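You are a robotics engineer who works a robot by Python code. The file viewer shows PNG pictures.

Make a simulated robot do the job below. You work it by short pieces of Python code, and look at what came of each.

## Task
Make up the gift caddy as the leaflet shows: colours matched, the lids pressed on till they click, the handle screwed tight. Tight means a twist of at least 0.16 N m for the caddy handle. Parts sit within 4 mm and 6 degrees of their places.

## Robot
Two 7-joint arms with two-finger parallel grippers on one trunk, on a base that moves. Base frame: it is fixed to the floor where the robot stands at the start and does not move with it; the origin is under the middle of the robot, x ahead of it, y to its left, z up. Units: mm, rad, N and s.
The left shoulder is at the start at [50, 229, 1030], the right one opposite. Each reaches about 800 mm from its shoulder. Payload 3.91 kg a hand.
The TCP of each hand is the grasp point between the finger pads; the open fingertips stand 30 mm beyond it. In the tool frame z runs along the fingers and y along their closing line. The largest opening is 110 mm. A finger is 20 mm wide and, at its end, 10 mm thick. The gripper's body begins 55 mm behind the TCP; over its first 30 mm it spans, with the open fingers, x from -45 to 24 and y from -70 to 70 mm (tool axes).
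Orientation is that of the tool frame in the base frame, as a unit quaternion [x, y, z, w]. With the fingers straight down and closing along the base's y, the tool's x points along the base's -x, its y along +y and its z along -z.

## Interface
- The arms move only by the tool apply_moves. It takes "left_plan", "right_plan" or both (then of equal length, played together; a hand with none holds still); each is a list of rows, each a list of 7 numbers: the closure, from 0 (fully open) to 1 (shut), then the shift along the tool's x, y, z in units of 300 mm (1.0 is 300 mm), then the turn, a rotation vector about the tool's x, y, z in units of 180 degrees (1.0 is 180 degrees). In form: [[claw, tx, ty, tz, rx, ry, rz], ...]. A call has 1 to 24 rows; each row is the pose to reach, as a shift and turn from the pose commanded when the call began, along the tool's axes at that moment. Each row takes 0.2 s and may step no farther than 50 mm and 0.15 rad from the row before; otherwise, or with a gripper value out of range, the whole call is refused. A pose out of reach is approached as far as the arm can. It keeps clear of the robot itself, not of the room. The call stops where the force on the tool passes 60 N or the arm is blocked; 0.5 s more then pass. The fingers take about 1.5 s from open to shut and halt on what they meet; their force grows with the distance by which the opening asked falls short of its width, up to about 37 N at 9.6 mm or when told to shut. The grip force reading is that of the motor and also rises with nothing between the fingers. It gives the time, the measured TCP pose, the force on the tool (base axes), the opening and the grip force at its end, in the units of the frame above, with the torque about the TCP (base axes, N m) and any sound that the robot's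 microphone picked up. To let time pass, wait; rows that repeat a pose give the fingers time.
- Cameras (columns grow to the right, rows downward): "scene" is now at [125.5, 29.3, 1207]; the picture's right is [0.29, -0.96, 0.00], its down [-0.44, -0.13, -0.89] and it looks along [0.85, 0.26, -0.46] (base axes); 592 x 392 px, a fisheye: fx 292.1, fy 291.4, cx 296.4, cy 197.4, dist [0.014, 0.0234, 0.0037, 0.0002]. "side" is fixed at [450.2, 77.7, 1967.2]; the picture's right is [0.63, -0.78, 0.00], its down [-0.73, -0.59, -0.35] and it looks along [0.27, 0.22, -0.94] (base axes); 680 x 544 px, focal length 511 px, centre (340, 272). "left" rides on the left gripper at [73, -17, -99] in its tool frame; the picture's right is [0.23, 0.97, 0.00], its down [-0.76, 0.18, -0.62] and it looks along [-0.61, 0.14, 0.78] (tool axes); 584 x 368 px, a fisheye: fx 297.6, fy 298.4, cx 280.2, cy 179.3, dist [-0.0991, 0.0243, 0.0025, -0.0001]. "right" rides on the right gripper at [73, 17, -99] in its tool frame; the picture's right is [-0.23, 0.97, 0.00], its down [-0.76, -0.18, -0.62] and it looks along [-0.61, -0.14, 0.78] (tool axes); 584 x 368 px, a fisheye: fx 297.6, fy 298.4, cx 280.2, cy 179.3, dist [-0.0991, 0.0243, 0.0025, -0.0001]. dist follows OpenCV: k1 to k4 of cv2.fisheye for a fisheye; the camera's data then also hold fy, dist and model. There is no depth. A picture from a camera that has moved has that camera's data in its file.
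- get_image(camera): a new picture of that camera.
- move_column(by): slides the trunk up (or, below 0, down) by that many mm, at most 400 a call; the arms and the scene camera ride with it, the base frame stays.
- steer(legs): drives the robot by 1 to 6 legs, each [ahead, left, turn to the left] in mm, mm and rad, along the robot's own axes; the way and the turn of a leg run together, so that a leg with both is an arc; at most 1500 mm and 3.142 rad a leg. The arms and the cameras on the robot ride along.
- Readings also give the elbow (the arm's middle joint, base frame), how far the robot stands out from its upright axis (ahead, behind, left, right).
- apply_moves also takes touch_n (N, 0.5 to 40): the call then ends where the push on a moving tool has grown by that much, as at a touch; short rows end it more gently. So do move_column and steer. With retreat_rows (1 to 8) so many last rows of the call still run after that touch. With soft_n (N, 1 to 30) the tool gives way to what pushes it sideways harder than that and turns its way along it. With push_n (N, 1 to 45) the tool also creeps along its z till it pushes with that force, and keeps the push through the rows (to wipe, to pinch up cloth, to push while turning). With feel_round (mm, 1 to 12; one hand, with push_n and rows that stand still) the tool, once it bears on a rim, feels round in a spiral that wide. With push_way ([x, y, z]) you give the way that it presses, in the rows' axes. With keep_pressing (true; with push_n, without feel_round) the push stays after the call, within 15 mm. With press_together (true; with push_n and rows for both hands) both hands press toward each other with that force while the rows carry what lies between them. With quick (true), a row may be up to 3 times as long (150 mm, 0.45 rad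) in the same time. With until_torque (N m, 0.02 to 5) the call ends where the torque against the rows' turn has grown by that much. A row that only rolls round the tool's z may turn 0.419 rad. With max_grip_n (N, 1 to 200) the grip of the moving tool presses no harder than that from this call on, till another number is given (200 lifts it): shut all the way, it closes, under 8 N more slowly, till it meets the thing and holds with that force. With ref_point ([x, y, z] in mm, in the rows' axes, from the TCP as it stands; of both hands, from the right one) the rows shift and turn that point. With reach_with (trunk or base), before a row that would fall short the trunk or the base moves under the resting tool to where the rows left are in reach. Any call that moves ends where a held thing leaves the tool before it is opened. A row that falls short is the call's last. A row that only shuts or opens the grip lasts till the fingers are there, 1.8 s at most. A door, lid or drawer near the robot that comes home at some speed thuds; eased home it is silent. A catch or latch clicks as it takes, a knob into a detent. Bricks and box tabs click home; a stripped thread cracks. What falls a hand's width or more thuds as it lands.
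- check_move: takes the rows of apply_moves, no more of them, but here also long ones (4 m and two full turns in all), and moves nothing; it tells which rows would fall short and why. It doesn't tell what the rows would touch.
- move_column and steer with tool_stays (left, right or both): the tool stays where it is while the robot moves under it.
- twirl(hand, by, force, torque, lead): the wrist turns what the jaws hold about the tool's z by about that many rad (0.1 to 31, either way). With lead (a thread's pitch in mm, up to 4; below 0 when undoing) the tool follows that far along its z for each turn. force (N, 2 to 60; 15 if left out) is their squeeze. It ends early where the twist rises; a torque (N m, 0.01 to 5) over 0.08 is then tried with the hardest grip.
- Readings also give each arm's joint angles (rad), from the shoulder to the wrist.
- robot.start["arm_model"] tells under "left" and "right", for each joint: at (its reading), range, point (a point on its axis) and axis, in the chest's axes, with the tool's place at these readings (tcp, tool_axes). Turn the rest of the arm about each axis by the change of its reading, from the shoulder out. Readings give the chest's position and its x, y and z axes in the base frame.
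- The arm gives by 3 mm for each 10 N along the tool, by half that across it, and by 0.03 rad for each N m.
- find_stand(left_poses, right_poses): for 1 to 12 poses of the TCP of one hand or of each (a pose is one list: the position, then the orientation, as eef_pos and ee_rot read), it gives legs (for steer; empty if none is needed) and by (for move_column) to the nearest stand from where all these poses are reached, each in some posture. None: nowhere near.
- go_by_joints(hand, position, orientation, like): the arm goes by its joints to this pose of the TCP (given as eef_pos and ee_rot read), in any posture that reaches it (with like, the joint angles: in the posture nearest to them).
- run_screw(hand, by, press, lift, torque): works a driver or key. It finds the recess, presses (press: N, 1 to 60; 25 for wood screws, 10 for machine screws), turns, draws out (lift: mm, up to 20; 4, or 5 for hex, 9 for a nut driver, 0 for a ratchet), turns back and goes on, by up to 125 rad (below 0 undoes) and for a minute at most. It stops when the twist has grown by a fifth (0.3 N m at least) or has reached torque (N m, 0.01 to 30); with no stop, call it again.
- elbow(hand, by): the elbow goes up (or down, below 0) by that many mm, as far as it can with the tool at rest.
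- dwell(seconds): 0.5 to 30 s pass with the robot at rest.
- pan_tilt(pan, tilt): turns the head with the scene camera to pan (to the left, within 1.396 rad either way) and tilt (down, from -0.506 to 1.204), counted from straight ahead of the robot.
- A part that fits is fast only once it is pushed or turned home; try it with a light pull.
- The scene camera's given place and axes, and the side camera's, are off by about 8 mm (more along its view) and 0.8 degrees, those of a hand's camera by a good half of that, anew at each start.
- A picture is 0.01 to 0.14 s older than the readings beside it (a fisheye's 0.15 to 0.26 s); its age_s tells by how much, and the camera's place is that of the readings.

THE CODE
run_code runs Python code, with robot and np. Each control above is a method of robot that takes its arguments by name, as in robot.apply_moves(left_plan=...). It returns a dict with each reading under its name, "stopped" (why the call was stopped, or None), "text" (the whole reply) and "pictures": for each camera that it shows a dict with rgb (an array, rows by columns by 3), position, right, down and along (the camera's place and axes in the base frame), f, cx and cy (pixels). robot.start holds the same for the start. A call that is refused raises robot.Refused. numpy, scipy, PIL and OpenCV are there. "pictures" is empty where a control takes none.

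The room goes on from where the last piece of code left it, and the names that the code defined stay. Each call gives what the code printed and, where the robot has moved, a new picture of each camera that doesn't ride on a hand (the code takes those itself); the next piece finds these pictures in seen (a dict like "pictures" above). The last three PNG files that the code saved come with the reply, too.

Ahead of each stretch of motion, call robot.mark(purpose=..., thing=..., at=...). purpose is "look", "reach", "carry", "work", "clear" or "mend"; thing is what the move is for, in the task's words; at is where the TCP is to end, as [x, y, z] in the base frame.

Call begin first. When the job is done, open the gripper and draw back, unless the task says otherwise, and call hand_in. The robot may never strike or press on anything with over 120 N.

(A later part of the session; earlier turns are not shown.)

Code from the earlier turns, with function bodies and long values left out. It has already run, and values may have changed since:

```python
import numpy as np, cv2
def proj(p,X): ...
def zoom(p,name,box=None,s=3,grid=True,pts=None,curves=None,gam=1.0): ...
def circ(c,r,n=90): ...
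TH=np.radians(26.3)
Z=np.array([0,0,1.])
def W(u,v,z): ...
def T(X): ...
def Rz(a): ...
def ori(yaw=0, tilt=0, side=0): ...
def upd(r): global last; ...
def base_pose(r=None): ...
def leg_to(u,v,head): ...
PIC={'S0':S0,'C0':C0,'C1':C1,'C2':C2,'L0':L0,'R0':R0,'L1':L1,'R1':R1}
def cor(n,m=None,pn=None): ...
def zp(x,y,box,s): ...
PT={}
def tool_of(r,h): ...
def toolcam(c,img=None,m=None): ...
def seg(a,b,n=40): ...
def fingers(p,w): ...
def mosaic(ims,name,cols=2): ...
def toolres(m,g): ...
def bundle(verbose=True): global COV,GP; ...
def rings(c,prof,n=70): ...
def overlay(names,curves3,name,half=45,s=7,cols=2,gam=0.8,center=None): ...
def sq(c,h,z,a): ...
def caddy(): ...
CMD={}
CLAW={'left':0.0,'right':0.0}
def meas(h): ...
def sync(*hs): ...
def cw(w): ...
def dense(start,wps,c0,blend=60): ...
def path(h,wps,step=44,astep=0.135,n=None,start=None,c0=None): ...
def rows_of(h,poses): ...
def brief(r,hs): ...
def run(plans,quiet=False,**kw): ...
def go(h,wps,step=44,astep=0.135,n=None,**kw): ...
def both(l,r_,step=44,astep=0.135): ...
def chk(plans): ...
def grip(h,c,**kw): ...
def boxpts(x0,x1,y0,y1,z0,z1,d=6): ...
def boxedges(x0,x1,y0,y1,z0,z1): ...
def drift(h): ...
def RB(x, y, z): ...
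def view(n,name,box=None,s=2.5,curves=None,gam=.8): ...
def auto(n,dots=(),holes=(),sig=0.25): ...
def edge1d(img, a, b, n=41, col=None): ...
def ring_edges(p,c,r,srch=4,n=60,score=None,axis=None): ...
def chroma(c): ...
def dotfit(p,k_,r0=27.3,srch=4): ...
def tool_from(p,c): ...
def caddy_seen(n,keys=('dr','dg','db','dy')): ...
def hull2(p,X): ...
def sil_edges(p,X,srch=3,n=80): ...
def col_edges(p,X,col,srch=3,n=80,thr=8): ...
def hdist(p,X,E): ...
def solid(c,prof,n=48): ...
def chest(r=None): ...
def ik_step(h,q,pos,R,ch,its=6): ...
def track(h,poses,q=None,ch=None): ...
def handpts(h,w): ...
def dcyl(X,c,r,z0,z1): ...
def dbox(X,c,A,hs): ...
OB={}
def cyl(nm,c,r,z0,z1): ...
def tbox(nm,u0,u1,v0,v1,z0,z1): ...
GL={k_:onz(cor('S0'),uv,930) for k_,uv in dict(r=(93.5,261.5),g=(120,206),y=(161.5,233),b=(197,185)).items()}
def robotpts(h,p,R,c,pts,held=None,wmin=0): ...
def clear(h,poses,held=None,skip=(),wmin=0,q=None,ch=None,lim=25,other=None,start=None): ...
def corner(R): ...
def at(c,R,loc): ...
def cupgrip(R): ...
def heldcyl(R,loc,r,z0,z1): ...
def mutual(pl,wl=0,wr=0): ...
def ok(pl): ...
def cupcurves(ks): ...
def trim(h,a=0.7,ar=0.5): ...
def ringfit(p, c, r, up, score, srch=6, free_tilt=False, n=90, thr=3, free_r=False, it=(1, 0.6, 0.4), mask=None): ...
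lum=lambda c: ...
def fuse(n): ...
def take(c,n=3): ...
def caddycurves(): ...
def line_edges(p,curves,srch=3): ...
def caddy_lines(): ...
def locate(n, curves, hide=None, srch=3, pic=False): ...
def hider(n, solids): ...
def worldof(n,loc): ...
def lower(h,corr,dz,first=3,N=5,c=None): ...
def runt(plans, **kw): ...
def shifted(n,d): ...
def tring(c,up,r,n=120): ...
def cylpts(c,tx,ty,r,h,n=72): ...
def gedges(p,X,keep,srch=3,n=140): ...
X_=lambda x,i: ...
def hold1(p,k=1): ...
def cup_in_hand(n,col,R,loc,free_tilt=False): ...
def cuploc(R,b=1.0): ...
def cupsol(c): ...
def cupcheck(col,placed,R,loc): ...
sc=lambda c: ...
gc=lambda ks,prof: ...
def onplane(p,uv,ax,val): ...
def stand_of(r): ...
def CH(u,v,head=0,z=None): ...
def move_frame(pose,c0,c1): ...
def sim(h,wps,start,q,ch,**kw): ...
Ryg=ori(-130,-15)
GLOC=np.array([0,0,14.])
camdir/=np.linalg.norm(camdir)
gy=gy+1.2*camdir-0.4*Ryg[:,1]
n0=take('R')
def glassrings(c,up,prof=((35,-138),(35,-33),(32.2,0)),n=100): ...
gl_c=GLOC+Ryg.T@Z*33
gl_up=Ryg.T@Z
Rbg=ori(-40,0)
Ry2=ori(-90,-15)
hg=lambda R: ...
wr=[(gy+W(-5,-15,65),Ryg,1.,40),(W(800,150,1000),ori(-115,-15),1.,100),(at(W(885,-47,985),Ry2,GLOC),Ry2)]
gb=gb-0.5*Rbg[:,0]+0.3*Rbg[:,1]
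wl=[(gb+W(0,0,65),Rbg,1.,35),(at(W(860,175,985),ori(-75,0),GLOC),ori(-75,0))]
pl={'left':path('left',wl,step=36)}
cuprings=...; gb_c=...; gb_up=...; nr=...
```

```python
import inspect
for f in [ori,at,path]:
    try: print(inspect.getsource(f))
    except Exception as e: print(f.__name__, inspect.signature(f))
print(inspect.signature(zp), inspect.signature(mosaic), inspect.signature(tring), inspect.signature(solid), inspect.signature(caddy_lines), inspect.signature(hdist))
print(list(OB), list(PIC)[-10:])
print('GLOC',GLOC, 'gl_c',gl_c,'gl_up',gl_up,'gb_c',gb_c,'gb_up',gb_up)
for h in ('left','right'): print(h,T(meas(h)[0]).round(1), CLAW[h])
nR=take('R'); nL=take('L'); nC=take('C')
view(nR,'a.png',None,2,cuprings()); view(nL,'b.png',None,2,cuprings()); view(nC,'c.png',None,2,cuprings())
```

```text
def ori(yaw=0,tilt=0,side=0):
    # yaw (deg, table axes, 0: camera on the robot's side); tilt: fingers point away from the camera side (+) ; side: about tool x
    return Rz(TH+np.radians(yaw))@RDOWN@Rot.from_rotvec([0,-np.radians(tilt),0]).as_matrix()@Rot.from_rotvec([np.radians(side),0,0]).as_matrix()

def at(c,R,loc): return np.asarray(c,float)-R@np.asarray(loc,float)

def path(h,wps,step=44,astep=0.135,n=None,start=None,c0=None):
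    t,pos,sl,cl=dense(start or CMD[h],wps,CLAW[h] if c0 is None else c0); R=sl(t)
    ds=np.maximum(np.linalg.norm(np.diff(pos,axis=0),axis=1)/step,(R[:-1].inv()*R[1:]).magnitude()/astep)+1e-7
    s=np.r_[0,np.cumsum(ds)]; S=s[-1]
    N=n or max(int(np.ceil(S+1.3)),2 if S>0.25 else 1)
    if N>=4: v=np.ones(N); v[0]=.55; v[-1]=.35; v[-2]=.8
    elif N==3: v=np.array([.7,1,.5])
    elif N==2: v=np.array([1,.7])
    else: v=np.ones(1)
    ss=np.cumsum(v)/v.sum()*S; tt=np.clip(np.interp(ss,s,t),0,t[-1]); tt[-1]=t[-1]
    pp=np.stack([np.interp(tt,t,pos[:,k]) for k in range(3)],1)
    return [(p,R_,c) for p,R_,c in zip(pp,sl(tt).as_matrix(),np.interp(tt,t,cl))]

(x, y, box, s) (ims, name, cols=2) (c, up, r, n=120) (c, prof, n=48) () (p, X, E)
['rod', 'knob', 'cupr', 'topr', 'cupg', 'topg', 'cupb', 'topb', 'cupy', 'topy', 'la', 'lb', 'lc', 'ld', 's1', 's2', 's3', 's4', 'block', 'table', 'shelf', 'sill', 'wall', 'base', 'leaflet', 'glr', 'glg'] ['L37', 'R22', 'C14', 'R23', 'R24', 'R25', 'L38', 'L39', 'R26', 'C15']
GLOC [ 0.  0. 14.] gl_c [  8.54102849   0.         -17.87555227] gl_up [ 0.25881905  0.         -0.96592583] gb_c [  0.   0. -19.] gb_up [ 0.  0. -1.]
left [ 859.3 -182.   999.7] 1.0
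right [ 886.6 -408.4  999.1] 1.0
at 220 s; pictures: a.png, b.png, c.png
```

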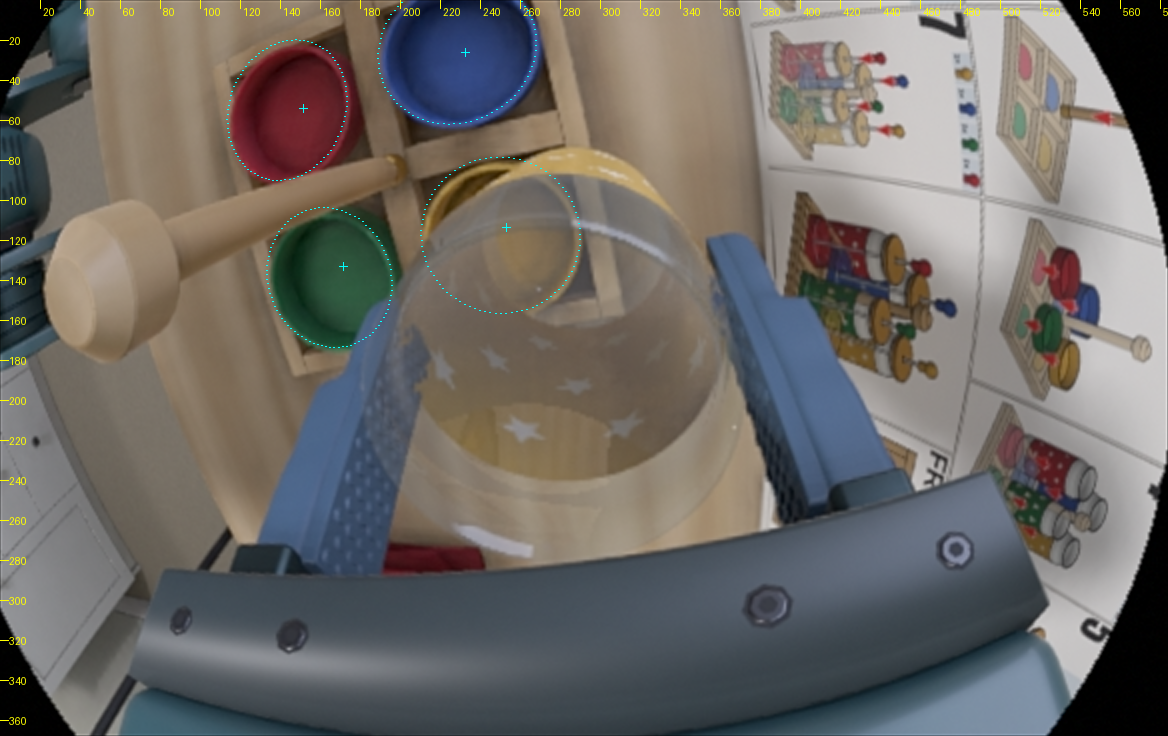

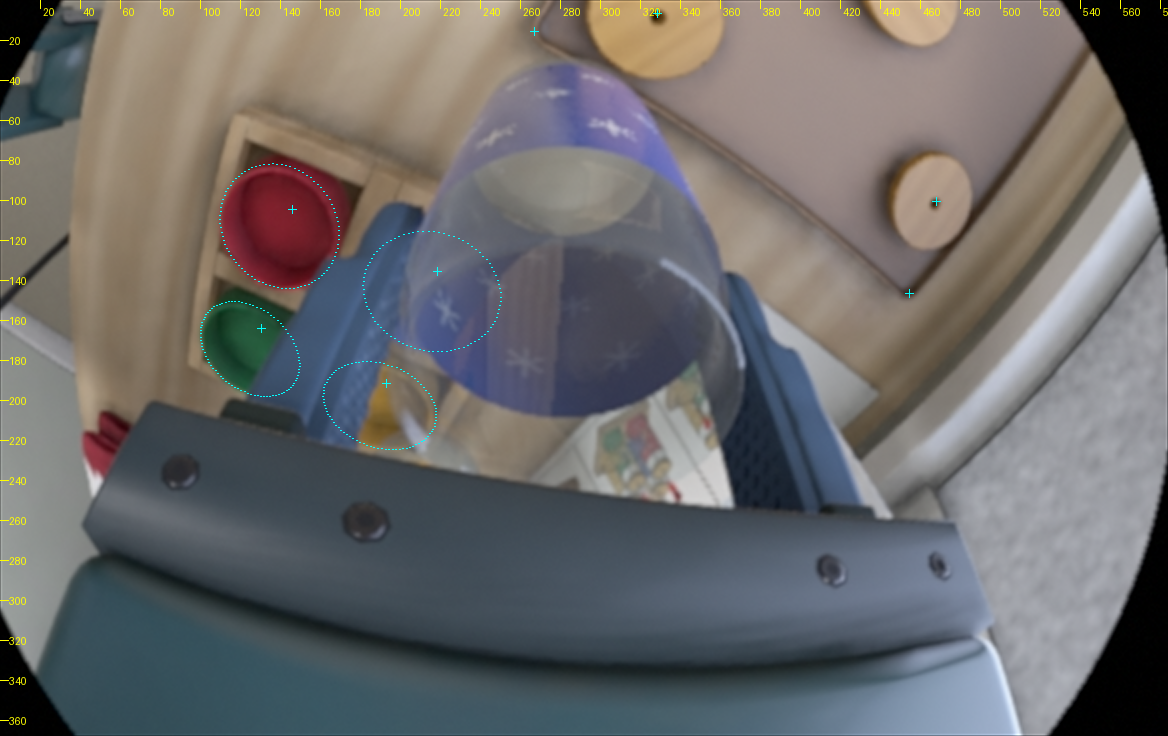

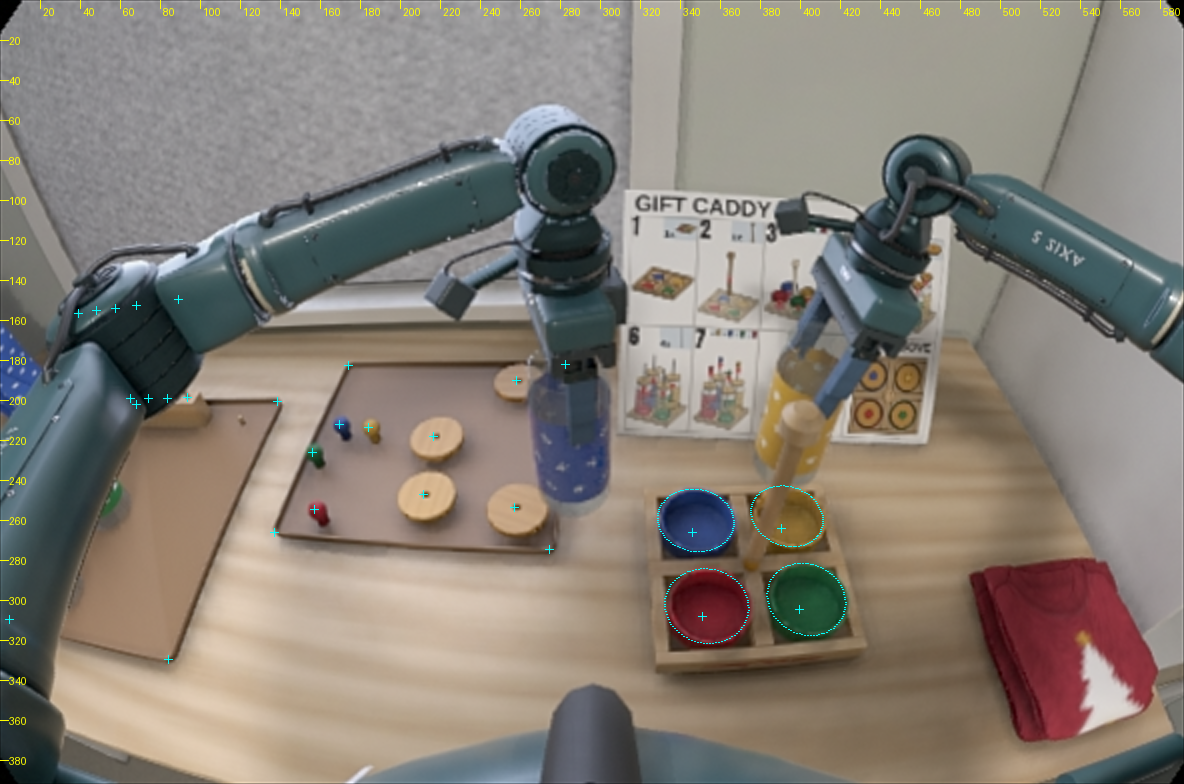

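```python
def rodsolids(): 
    c=(PT['dr']+PT['dg']+PT['db']+PT['dy'])/4
    return [solid(c[:2],[(9,800),(9,1005)]),solid(c[:2],[(18,1003),(18,1030)])]
def heldsolid(n,c,up): 
    t,R=tool_from(cor(n),n[0]); return np.vstack(glassrings(c,up,((36,-168),(36,0)),40))@R.T+t
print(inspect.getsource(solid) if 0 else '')
hd=hider(nR,rodsolids()+[heldsolid(nR,gl_c,gl_up)])
d,im=locate(nR,cuprings(),hd,srch=5,pic=True)
d2=locate(nR,caddy_lines(),hd,srch=5)
t,R=tool_from(cor(nR),'R')
gr=[g@R.T+t for g in glassrings(gl_c,gl_up,((35,-168),(35,-138),(35,-33),(32.2,0)))]
view(nR,'a.png',(90,0,370,190),4.5,[c+d for c in cuprings()]+gr)
view(nC,'b.png',(310,190,450,345),7,cuprings()+gr)
print(T(t),T(meas('right')[0]))
```

```text
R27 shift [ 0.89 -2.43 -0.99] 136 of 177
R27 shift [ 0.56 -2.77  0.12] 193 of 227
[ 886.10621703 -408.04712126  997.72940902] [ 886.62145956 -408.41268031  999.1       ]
at 220 s; pictures: a.png, b.png
```

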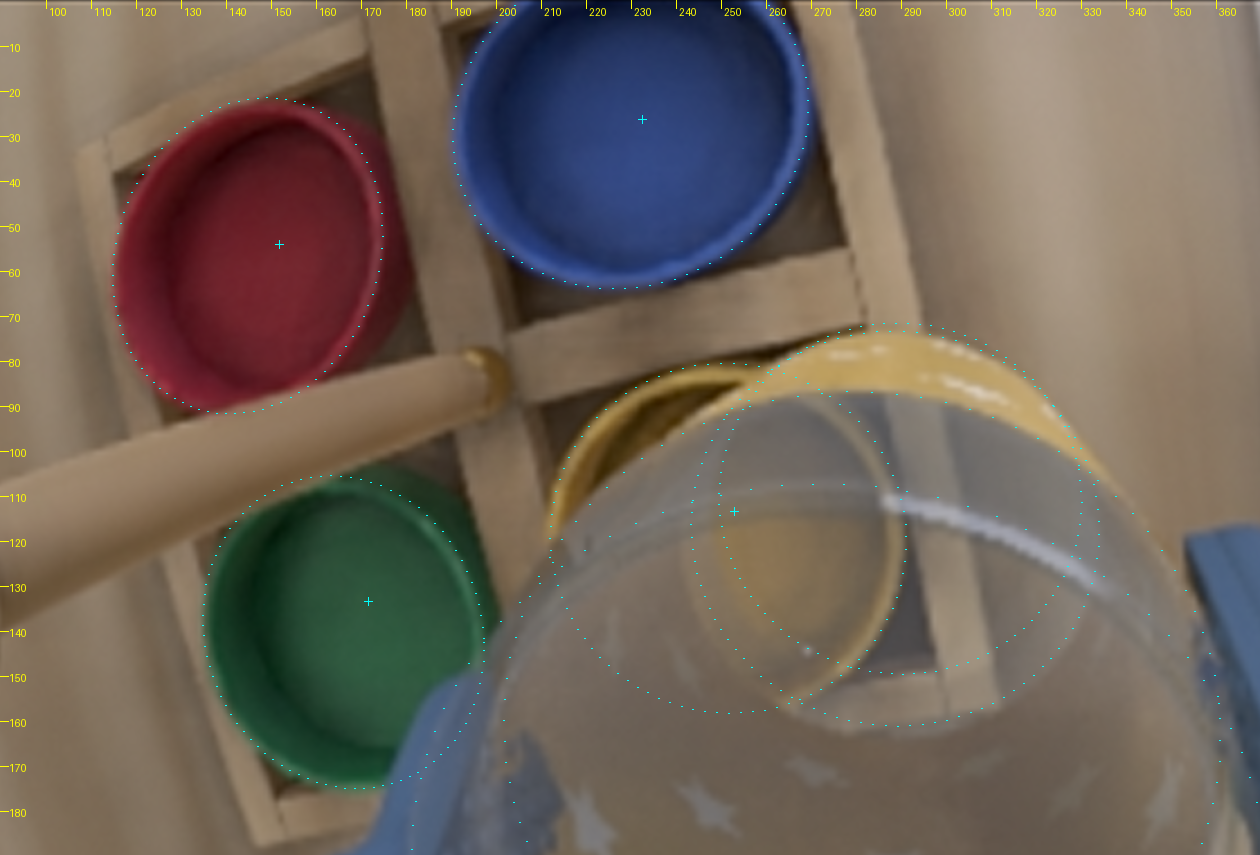

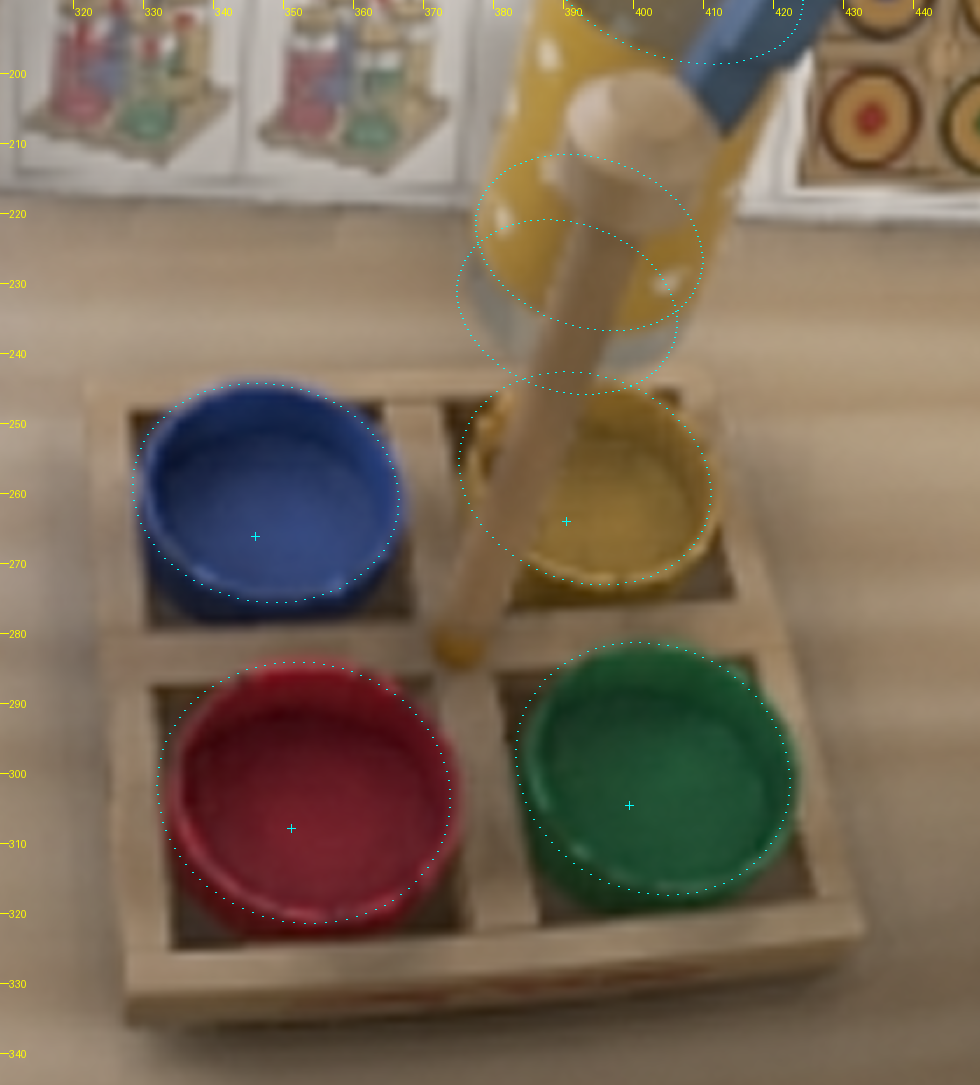

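```python
dL=locate(nL,caddy_lines(),hider(nL,rodsolids()+[heldsolid(nL,gb_c,gb_up)]),srch=5)
OFF=W(0.7,-2.6,0)-W(0,0,0)
tgt=PT['dy']+OFF; tgt[2]=818.3+9+135
Ry2=ori(-90,-15)
pl={'right':path('right',[(at(tgt,Ry2,GLOC),Ry2,1.0,0)],step=25)}
clear('right',pl['right'],hg(Ry2),wmin=70); mutual(pl,70,70)
if ok(pl):
    robot.mark(purpose='carry',thing='yellow glass',at=(at(tgt,Ry2,GLOC)-[0,0,32]).round().tolist())
    run(pl)
    nR=take('R'); nC=take('C')
    hd=hider(nR,rodsolids()+[heldsolid(nR,gl_c,gl_up)])
    d=locate(nR,caddy_lines(),hd,srch=5)
    t,R=tool_from(cor(nR),'R')
    gr=[g@R.T+t for g in glassrings(gl_c,gl_up,((35,-168),(35,-138),(35,-33),(32.2,0)))]
    print('bottom nominal',T(t+R@(gl_c-168*gl_up)).round(2),'cup',T(PT['dy']+d).round(2))
    view(nR,'a.png',(130,0,370,190),5,[c+d for c in cuprings()]+gr)
    view(nC,'b.png',(340,200,440,300),9,[c+OFF for c in cuprings()]+gr)
```

```text
L40 shift [-0.94 -1.15  0.07] 113 of 164
right 4 rows; ik err 0.0 q [ 1.54  0.95 -1.52  1.8  -1.41  1.41 -0.74] limit margin [1.39 1.25 1.05 0.71 1.45 0.55 2.2 ] elbow [ 630. -674. 1150.]
    [(8.8, 'held', 'cupy', 3), (20.3, 'held', 'base', 3), (23.7, 'held', 'knob', 3)]
between the arms (111, 'body', 'cam', 2)
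every row is in reach
t=220.8 stop=None
 right T[ 843.3 -412.5  975.6] err[-0.9  1.1 -0.2] rot[ 0.12  0.08 -0.14] F[-0.1 -0.  -1. ] Tq[-0.   -0.01  0.01] w=70.0 g=25.8 q[ 1.53  0.96 -1.51  1.81 -1.41  1.4  -0.73]
  >> right joints allow a turn about the tool's z of: [3.665, -2.269]
R28 shift [-1.07 -0.21  1.39] 141 of 182
bottom nominal [ 842.67 -408.21  827.25] cup [ 842.52 -407.51  793.77]
at 221 s; pictures: scene, side, a.png, b.png
```

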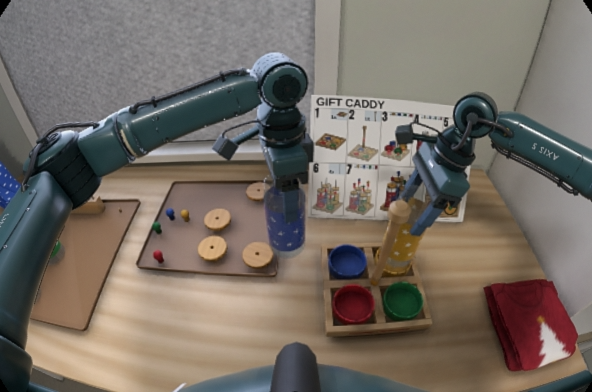

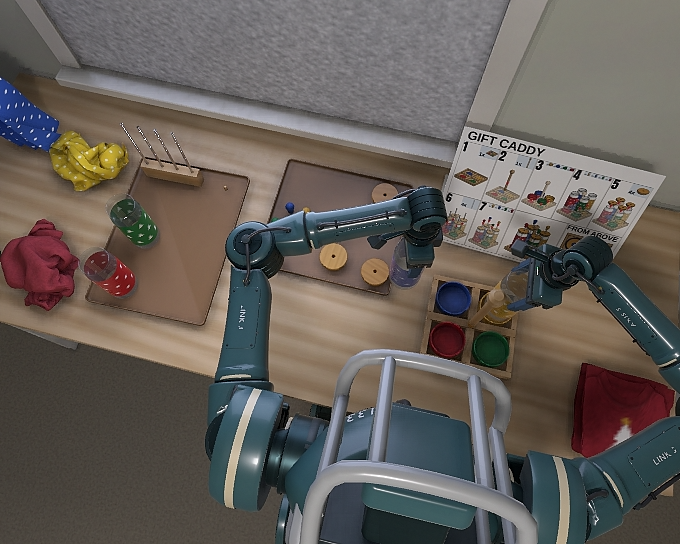

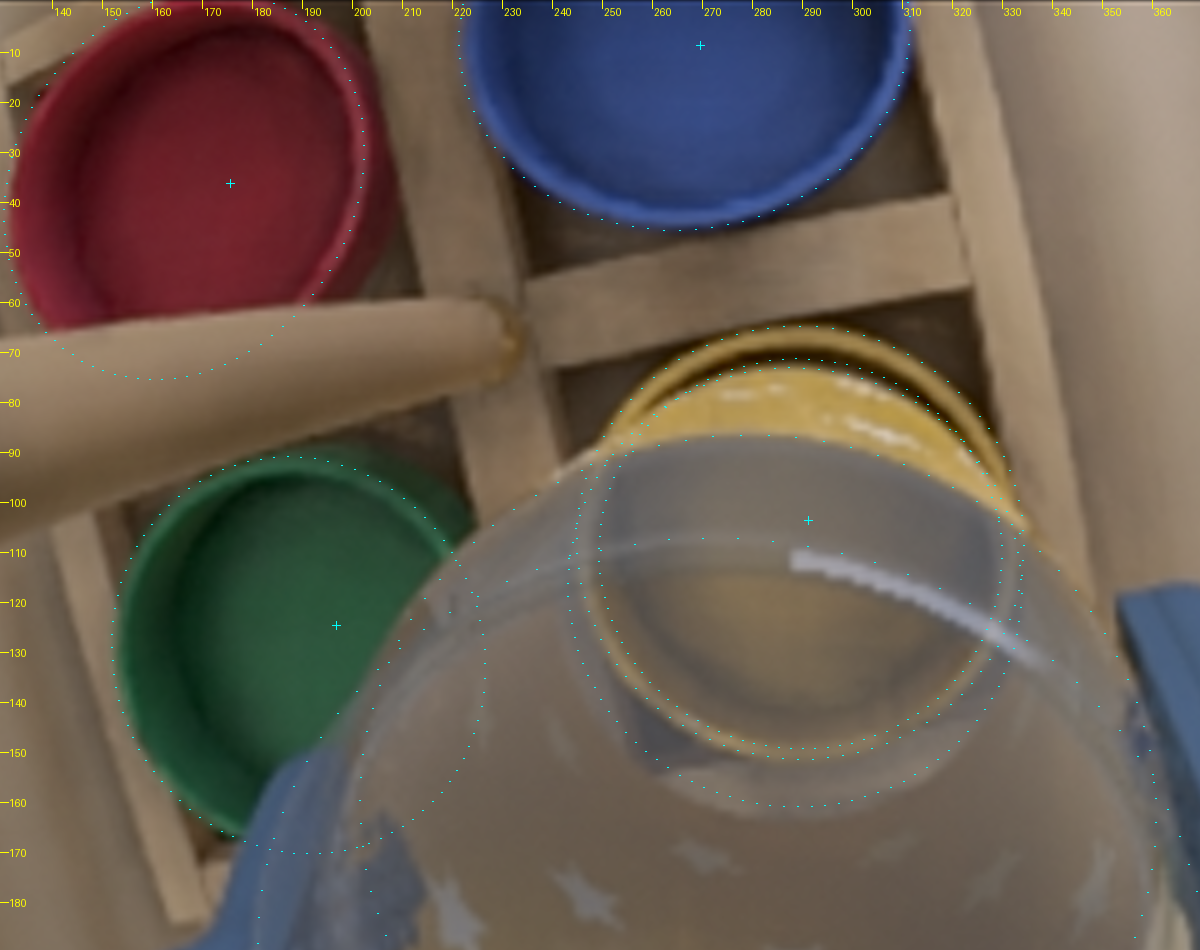

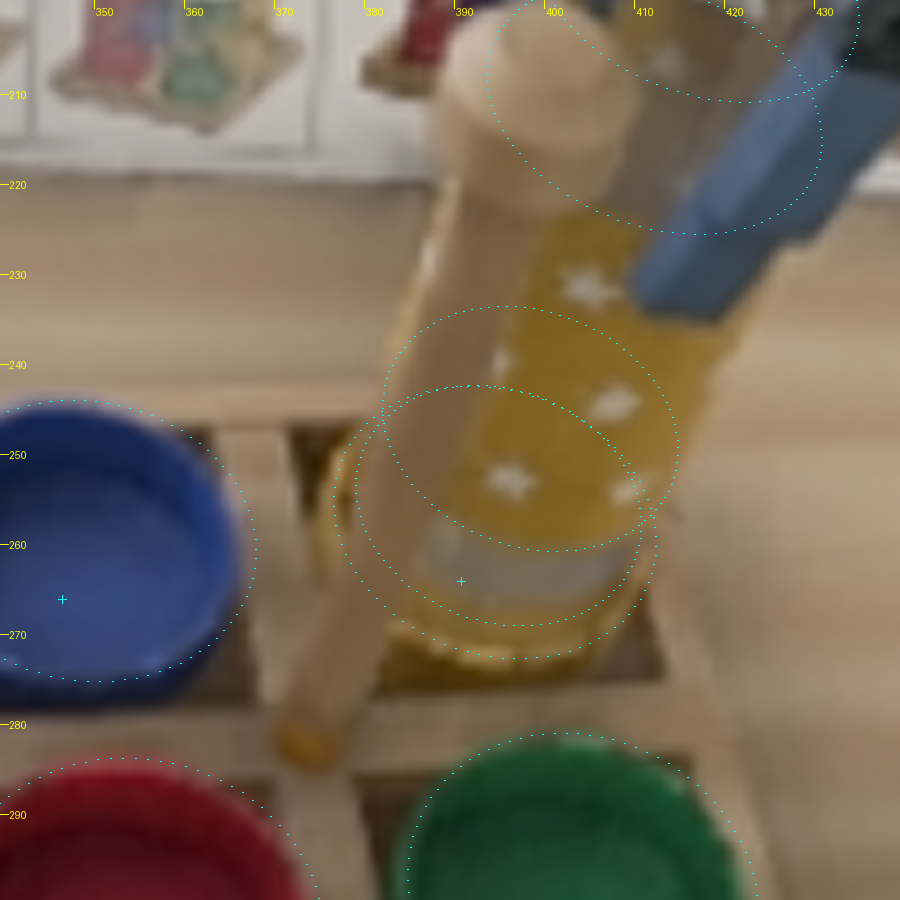

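```python
corr=W(-0.15,1.7,0)-W(0,0,0)
pl={'right':hold1(lower('right',corr,34,first=2,N=7))}
if ok(pl):
    robot.mark(purpose='carry',thing='yellow glass',at=(pl['right'][-1][0]+[0,0,3]).round().tolist())
    r=runt(pl,touch_n=4)
    nR=take('R'); nC=take('C')
    hd=hider(nR,rodsolids()+[heldsolid(nR,gl_c,gl_up)])
    d=locate(nR,caddy_lines(),hd,srch=5)
    t,R=tool_from(cor(nR),'R')
    gr=[g@R.T+t for g in glassrings(gl_c,gl_up,((35,-168),(35,-138),(35,-33),(32.2,0)))]
    print('bottom nominal',T(t+R@(gl_c-168*gl_up)).round(2),'cup',T(PT['dy']+d).round(2))
    view(nR,'a.png',(130,0,370,190),5,[c+d for c in cuprings()]+gr)
    view(nC,'b.png',(340,200,440,300),9,[c for c in cuprings()]+gr)
```

```text
every row is in reach
t=223.2 stop=stopped in row 8 (right hand): the force on the tool changed by as much as was asked; the commanded pose now lies on the row's line, as far along as the tool got
 right T[ 844.2 -411.5  944.4] err[0.  0.3 2.6] rot[-0.39  0.02 -0.09] F[ 0.5  0.3 -2. ] Tq[ 0.04 -0.01  0.01] w=70.0 g=26.0 q[ 1.48  0.95 -1.53  1.8  -1.46  1.35 -0.74]
  >> right joints allow a turn about the tool's z of: [3.665, -2.269]
  >> stopped in row 8 (right hand): the force on the tool changed by as much as was asked; the commanded pose now lies on the row's line, as far along as the tool got
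R29 shift [-0.48  0.03 -0.09] 143 of 192
bottom nominal [ 844.33 -407.64  795.6 ] cup [ 843.11 -407.28  792.29]
at 223 s; pictures: scene, side, a.png, b.png
```

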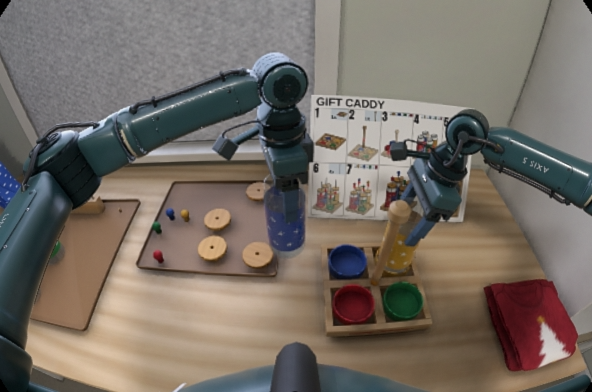

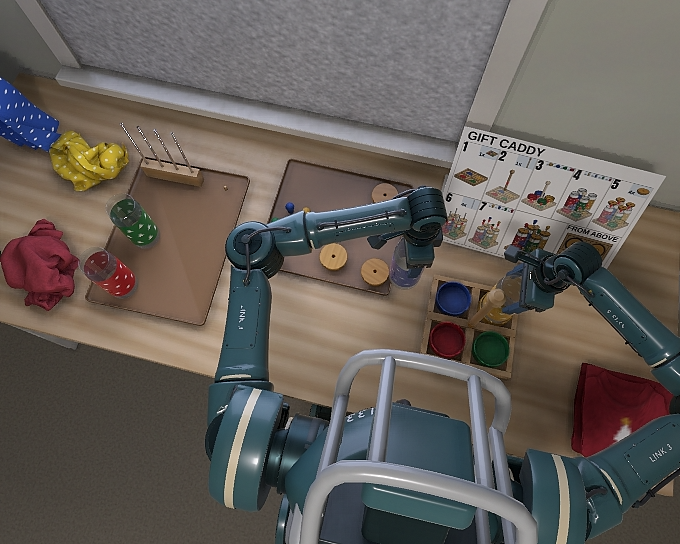

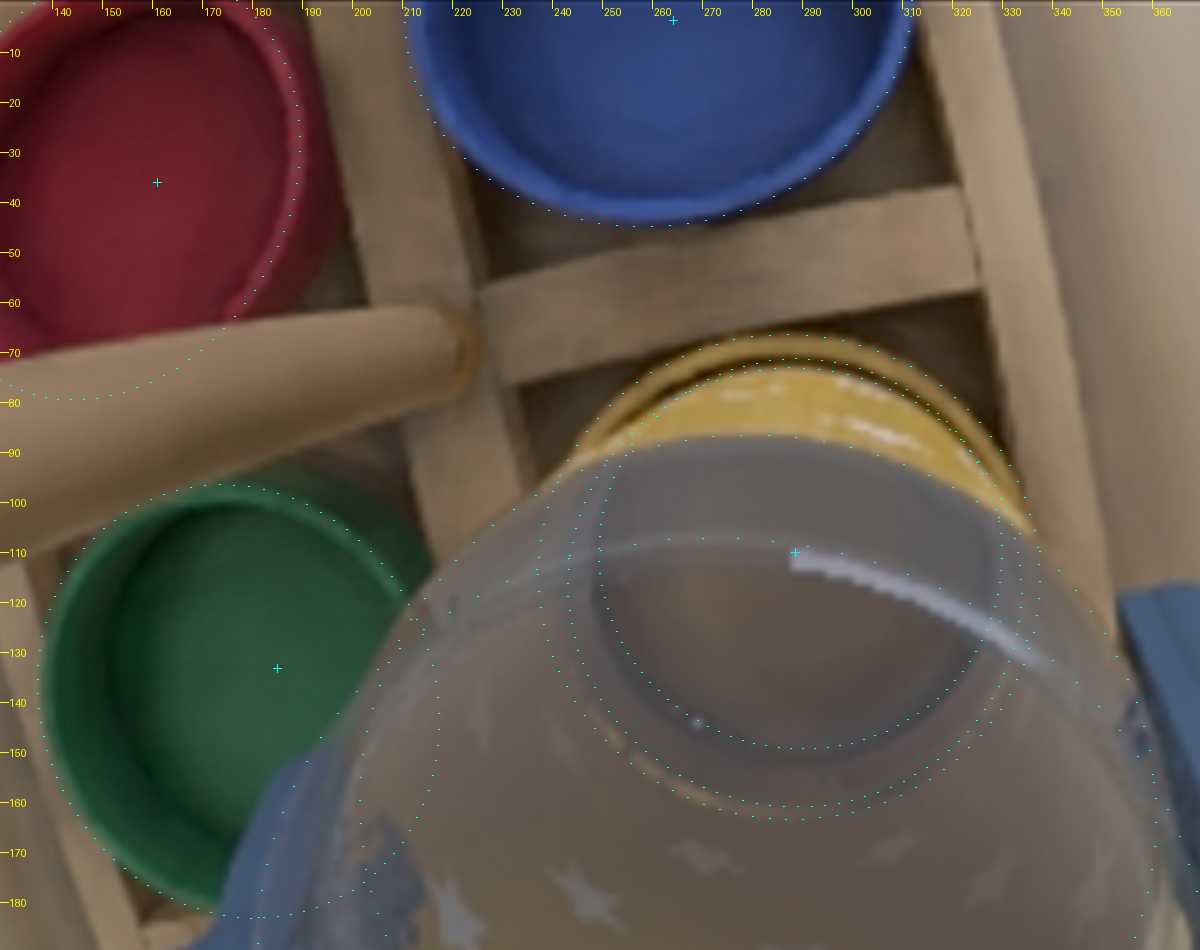

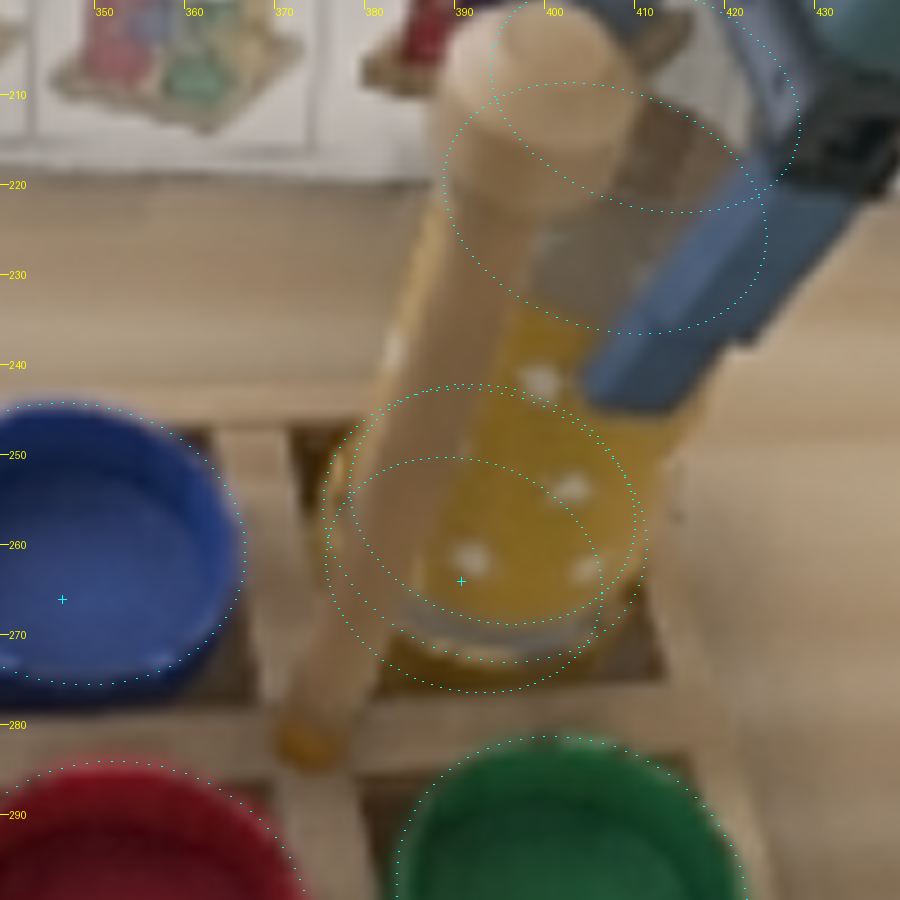

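```python
cyl('gy',PT['dy'][:2],35.5,795,964)
Rb2=ori(-90,0)
for yaw,tilt in((-75,0),(-90,0),(-105,0),(-120,0),(-135,0)):
    R=ori(yaw,tilt); tg=PT['db'].copy(); tg[2]=795.3+135
    p=path('left',[(at(tg+[0,0,32],R,GLOC),R,1,0),(at(tg,R,GLOC),R,1,0)])
    p+= [(p[-1][0],R,cw(88))]
    print(yaw); clear('left',p,None,wmin=70,lim=30)
tr_=track('left',[(*meas('left'),1.0)])
P=robotpts('left',*meas('left'),1.0,tr_[0][2],None,70)
p=cor(nC); zoom(p,'a.png',(190,40,330,260),4.5,curves=[proj(p,X) for k,(X,r_) in P.items() if k in('body','cam','fingers','finger')])
print({k:(len(X),r_) for k,(X,r_) in P.items()})
```

```text
-75
left 6 rows; ik err 0.0 q [ 1.47 -0.11 -1.5   1.18  1.44 -1.61 -0.03] limit margin [1.43 0.3  1.07 1.04 1.34 0.3  2.93] elbow [ 739.  -26. 1125.]
    [(-6.2, 'body', 'knob', 3), (2.5, 'body', 'rod', 4), (3.5, 'finger', 'knob', 5), (12.2, 'finger', 'rod', 5)]
-90
left 6 rows; ik err 0.0 q [ 1.47 -0.11 -1.5   1.18  1.45 -1.61 -0.29] limit margin [1.43 0.3  1.06 1.04 1.34 0.3  2.71] elbow [ 739.  -26. 1126.]
    [(7.5, 'body', 'knob', 5), (16.2, 'body', 'rod', 5), (18.4, 'finger', 'knob', 5), (27.1, 'finger', 'rod', 5)]
-105
left 7 rows; ik err 0.0 q [ 1.47 -0.11 -1.51  1.18  1.45 -1.6  -0.55] limit margin [1.43 0.3  1.06 1.03 1.34 0.29 2.45] elbow [ 739.  -26. 1127.]
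    [(5.5, 'body', 'knob', 6), (14.2, 'body', 'rod', 6), (30.0, 'finger', 'knob', 6)]
-120
left 9 rows; ik err 0.0 q [ 1.48 -0.11 -1.51  1.18  1.46 -1.6  -0.81] limit margin [1.43 0.3  1.06 1.03 1.34 0.29 2.19] elbow [ 739.  -26. 1128.]
    [(5.4, 'body', 'knob', 6), (14.1, 'body', 'rod', 7)]
-135
left 11 rows; ik err 0.0 q [ 1.48 -0.11 -1.51  1.18  1.46 -1.6  -1.07] limit margin [1.43 0.3  1.05 1.02 1.34 0.29 1.93] elbow [ 739.  -25. 1128.]
    [(8.3, 'body', 'knob', 8), (17.0, 'body', 'rod', 9), (25.9, 'finger', 'gy', 10)]
{'finger': (488, 0), 'body': (628, 0), 'cam': (104, 0), 'upper': (8, 52), 'elbow': (1, 60), 'fore': (14, 42), 'wrist': (1, 48)}
at 223 s; pictures: a.png
```

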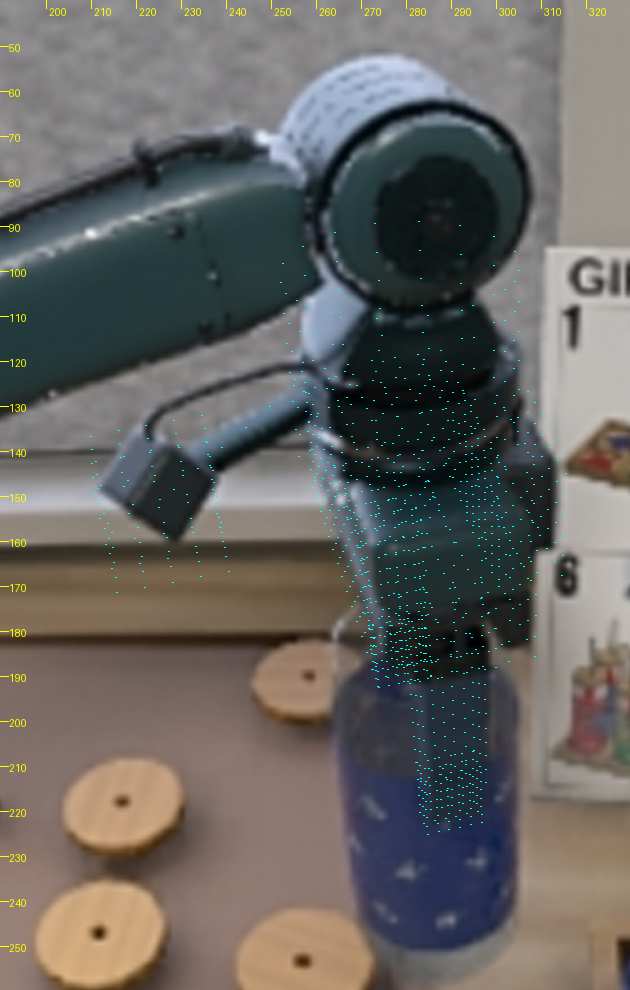

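```python
p0,R0=CMD['right']
Rg=ori(-115,-15)
wr=[(p0-60*R0[:,2],R0,cw(90),25),(W(830,-520,1090),ori(-100,-15),cw(90),0)]
Rb2=ori(-135,0)
tg=PT['db'].copy(); tg[2]=818.3+10+135+2
pb=at(tg,Rb2,GLOC)
wl=[(pb+W(10,45,16)-W(0,0,0),ori(-115,0),1.0,25),(pb,Rb2,1.0,0)]
pr=path('right',wr,c0=cw(90)); pL=path('left',wl,step=30)
N=max(len(pr),len(pL)+1); pr=path('right',wr,n=N,c0=cw(90)); pL=[(*CMD['left'],1.0)]+path('left',wl,step=30,n=N-1)
pl={'left':pL,'right':pr}
clear('right',pr,None); clear('left',pL,hg(Rb2),wmin=70); mutual(pl,70,0)
print(ok(pl),N)
```

```text
right 11 rows; ik err 0.0 q [ 1.73  1.17 -1.39  1.73 -1.27  1.69 -0.77] limit margin [1.24 1.36 1.04 0.71 1.41 0.31 2.23] elbow [ 572. -709. 1181.]
    [(9.0, 'finger', 'gy', 1)]
left 11 rows; ik err 0.1 q [ 1.53 -0.11 -1.47  1.18  1.5  -1.65 -1.07] limit margin [1.42 0.29 1.09 1.02 1.34 0.29 1.93] elbow [ 740.  -26. 1146.]
    [(9.4, 'body', 'knob', 10), (11.8, 'held', 'cupb', 10), (20.0, 'held', 'knob', 10), (23.3, 'held', 'base', 10)]
between the arms (99, 'wrist', 'cam', 8)
every row is in reach
True 11
at 223 s; pictures: scene, side
```

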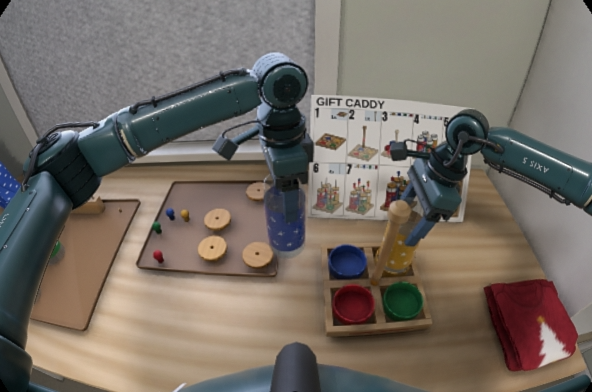

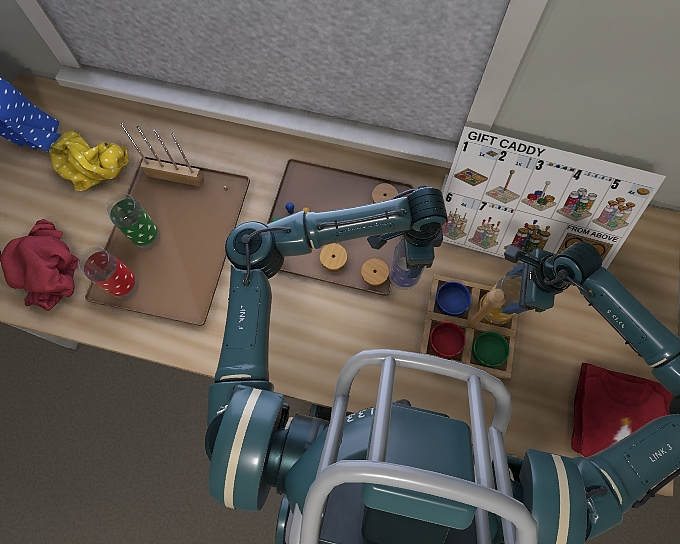

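```python
wr=[(p0-60*R0[:,2],R0,cw(90),25),(W(830,-475,1095),ori(-105,-15),cw(90),0)]
pr=path('right',wr,n=N,c0=cw(90)); pl={'left':pL,'right':pr}
clear('right',pr,None); mutual(pl,70,0)
if ok(pl):
    robot.mark(purpose='clear',thing='yellow glass',at=pr[-1][0].round().tolist())
    grip('right',cw(90))
    assert last['right_width']>85
    robot.mark(purpose='carry',thing='blue glass',at=(pb-[0,0,34]).round().tolist())
    run(pl)
    nL=take('L'); nC=take('C')
    gysol=solid(PT['dy'][:2],[(36,818),(36,965)])
    hd=hider(nL,rodsolids()+[heldsolid(nL,gb_c,gb_up),gysol])
    d=locate(nL,caddy_lines(),hd,srch=5)
    t,R=tool_from(cor(nL),'L')
    gr=[g@R.T+t for g in glassrings(gb_c,gb_up,((35,-168),(35,-138),(35,-33),(32.2,0)))]
    print('bottom nominal',T(t+R@(gb_c-168*gb_up)).round(2),'cup',T(PT['db']+d).round(2))
    view(nL,'a.png',(160,0,400,190),5,[c+d for c in cuprings()]+gr)
    view(nL,'c.png',None,2,[c+d for c in caddy_lines()])
    view(nC,'b.png',(300,200,400,300),9,[c for c in cuprings()]+gr)
```

```text
right 11 rows; ik err 0.0 q [ 1.74  1.1  -1.4   1.79 -1.27  1.65 -0.55] limit margin [1.22 1.36 1.04 0.71 1.41 0.36 2.24] elbow [ 591. -698. 1186.]
    [(9.0, 'finger', 'gy', 2)]
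between the arms (61, 'wrist', 'cam', 9)
every row is in reach
t=223.7 stop=None
 right T[ 842.1 -410.6  944.3] err[-2.   1.2 -0.3] rot[-0.39  0.02 -0.09] F[-0.6 -0.1  0.4] Tq[-0.03 -0.01 -0.03] w=90.3 g=0.0 q[ 1.48  0.95 -1.53  1.8  -1.46  1.35 -0.74]
  >> right joints allow a turn about the tool's z of: [3.665, -2.269]
t=226.3 stop=None
 left T[ 843.  -305.9  980.4] err[-0.9  1.4  1.1] rot[-0.11 -0.02 -0.01] F[-0.4 -0.9 -2.3] Tq[-0.03 -0.05 -0.02] w=70.0 g=25.2 q[ 1.52 -0.1  -1.46  1.2   1.49 -1.66 -1.06]
 right T[ 828.6 -473.3 1095. ] err[-1.4  1.7  0. ] rot[ 0.06 -0.14  0.07] F[-0.9 -0.5  0.4] Tq[ 0.    0.   -0.05] w=90.3 g=0.0 q[ 1.71  1.1  -1.36  1.8  -1.28  1.66 -0.55]
  >> left joints allow a turn about the tool's z of: [1.92, -4.014]
  >> right joints allow a turn about the tool's z of: [3.491, -2.443]
L41 shift [-0.5   0.59 -0.79] 99 of 173
bottom nominal [ 842.8  -306.91  831.04] cup [ 843.48 -306.71  791.51]
at 226 s; pictures: scene, side, a.png, c.png, b.png
```

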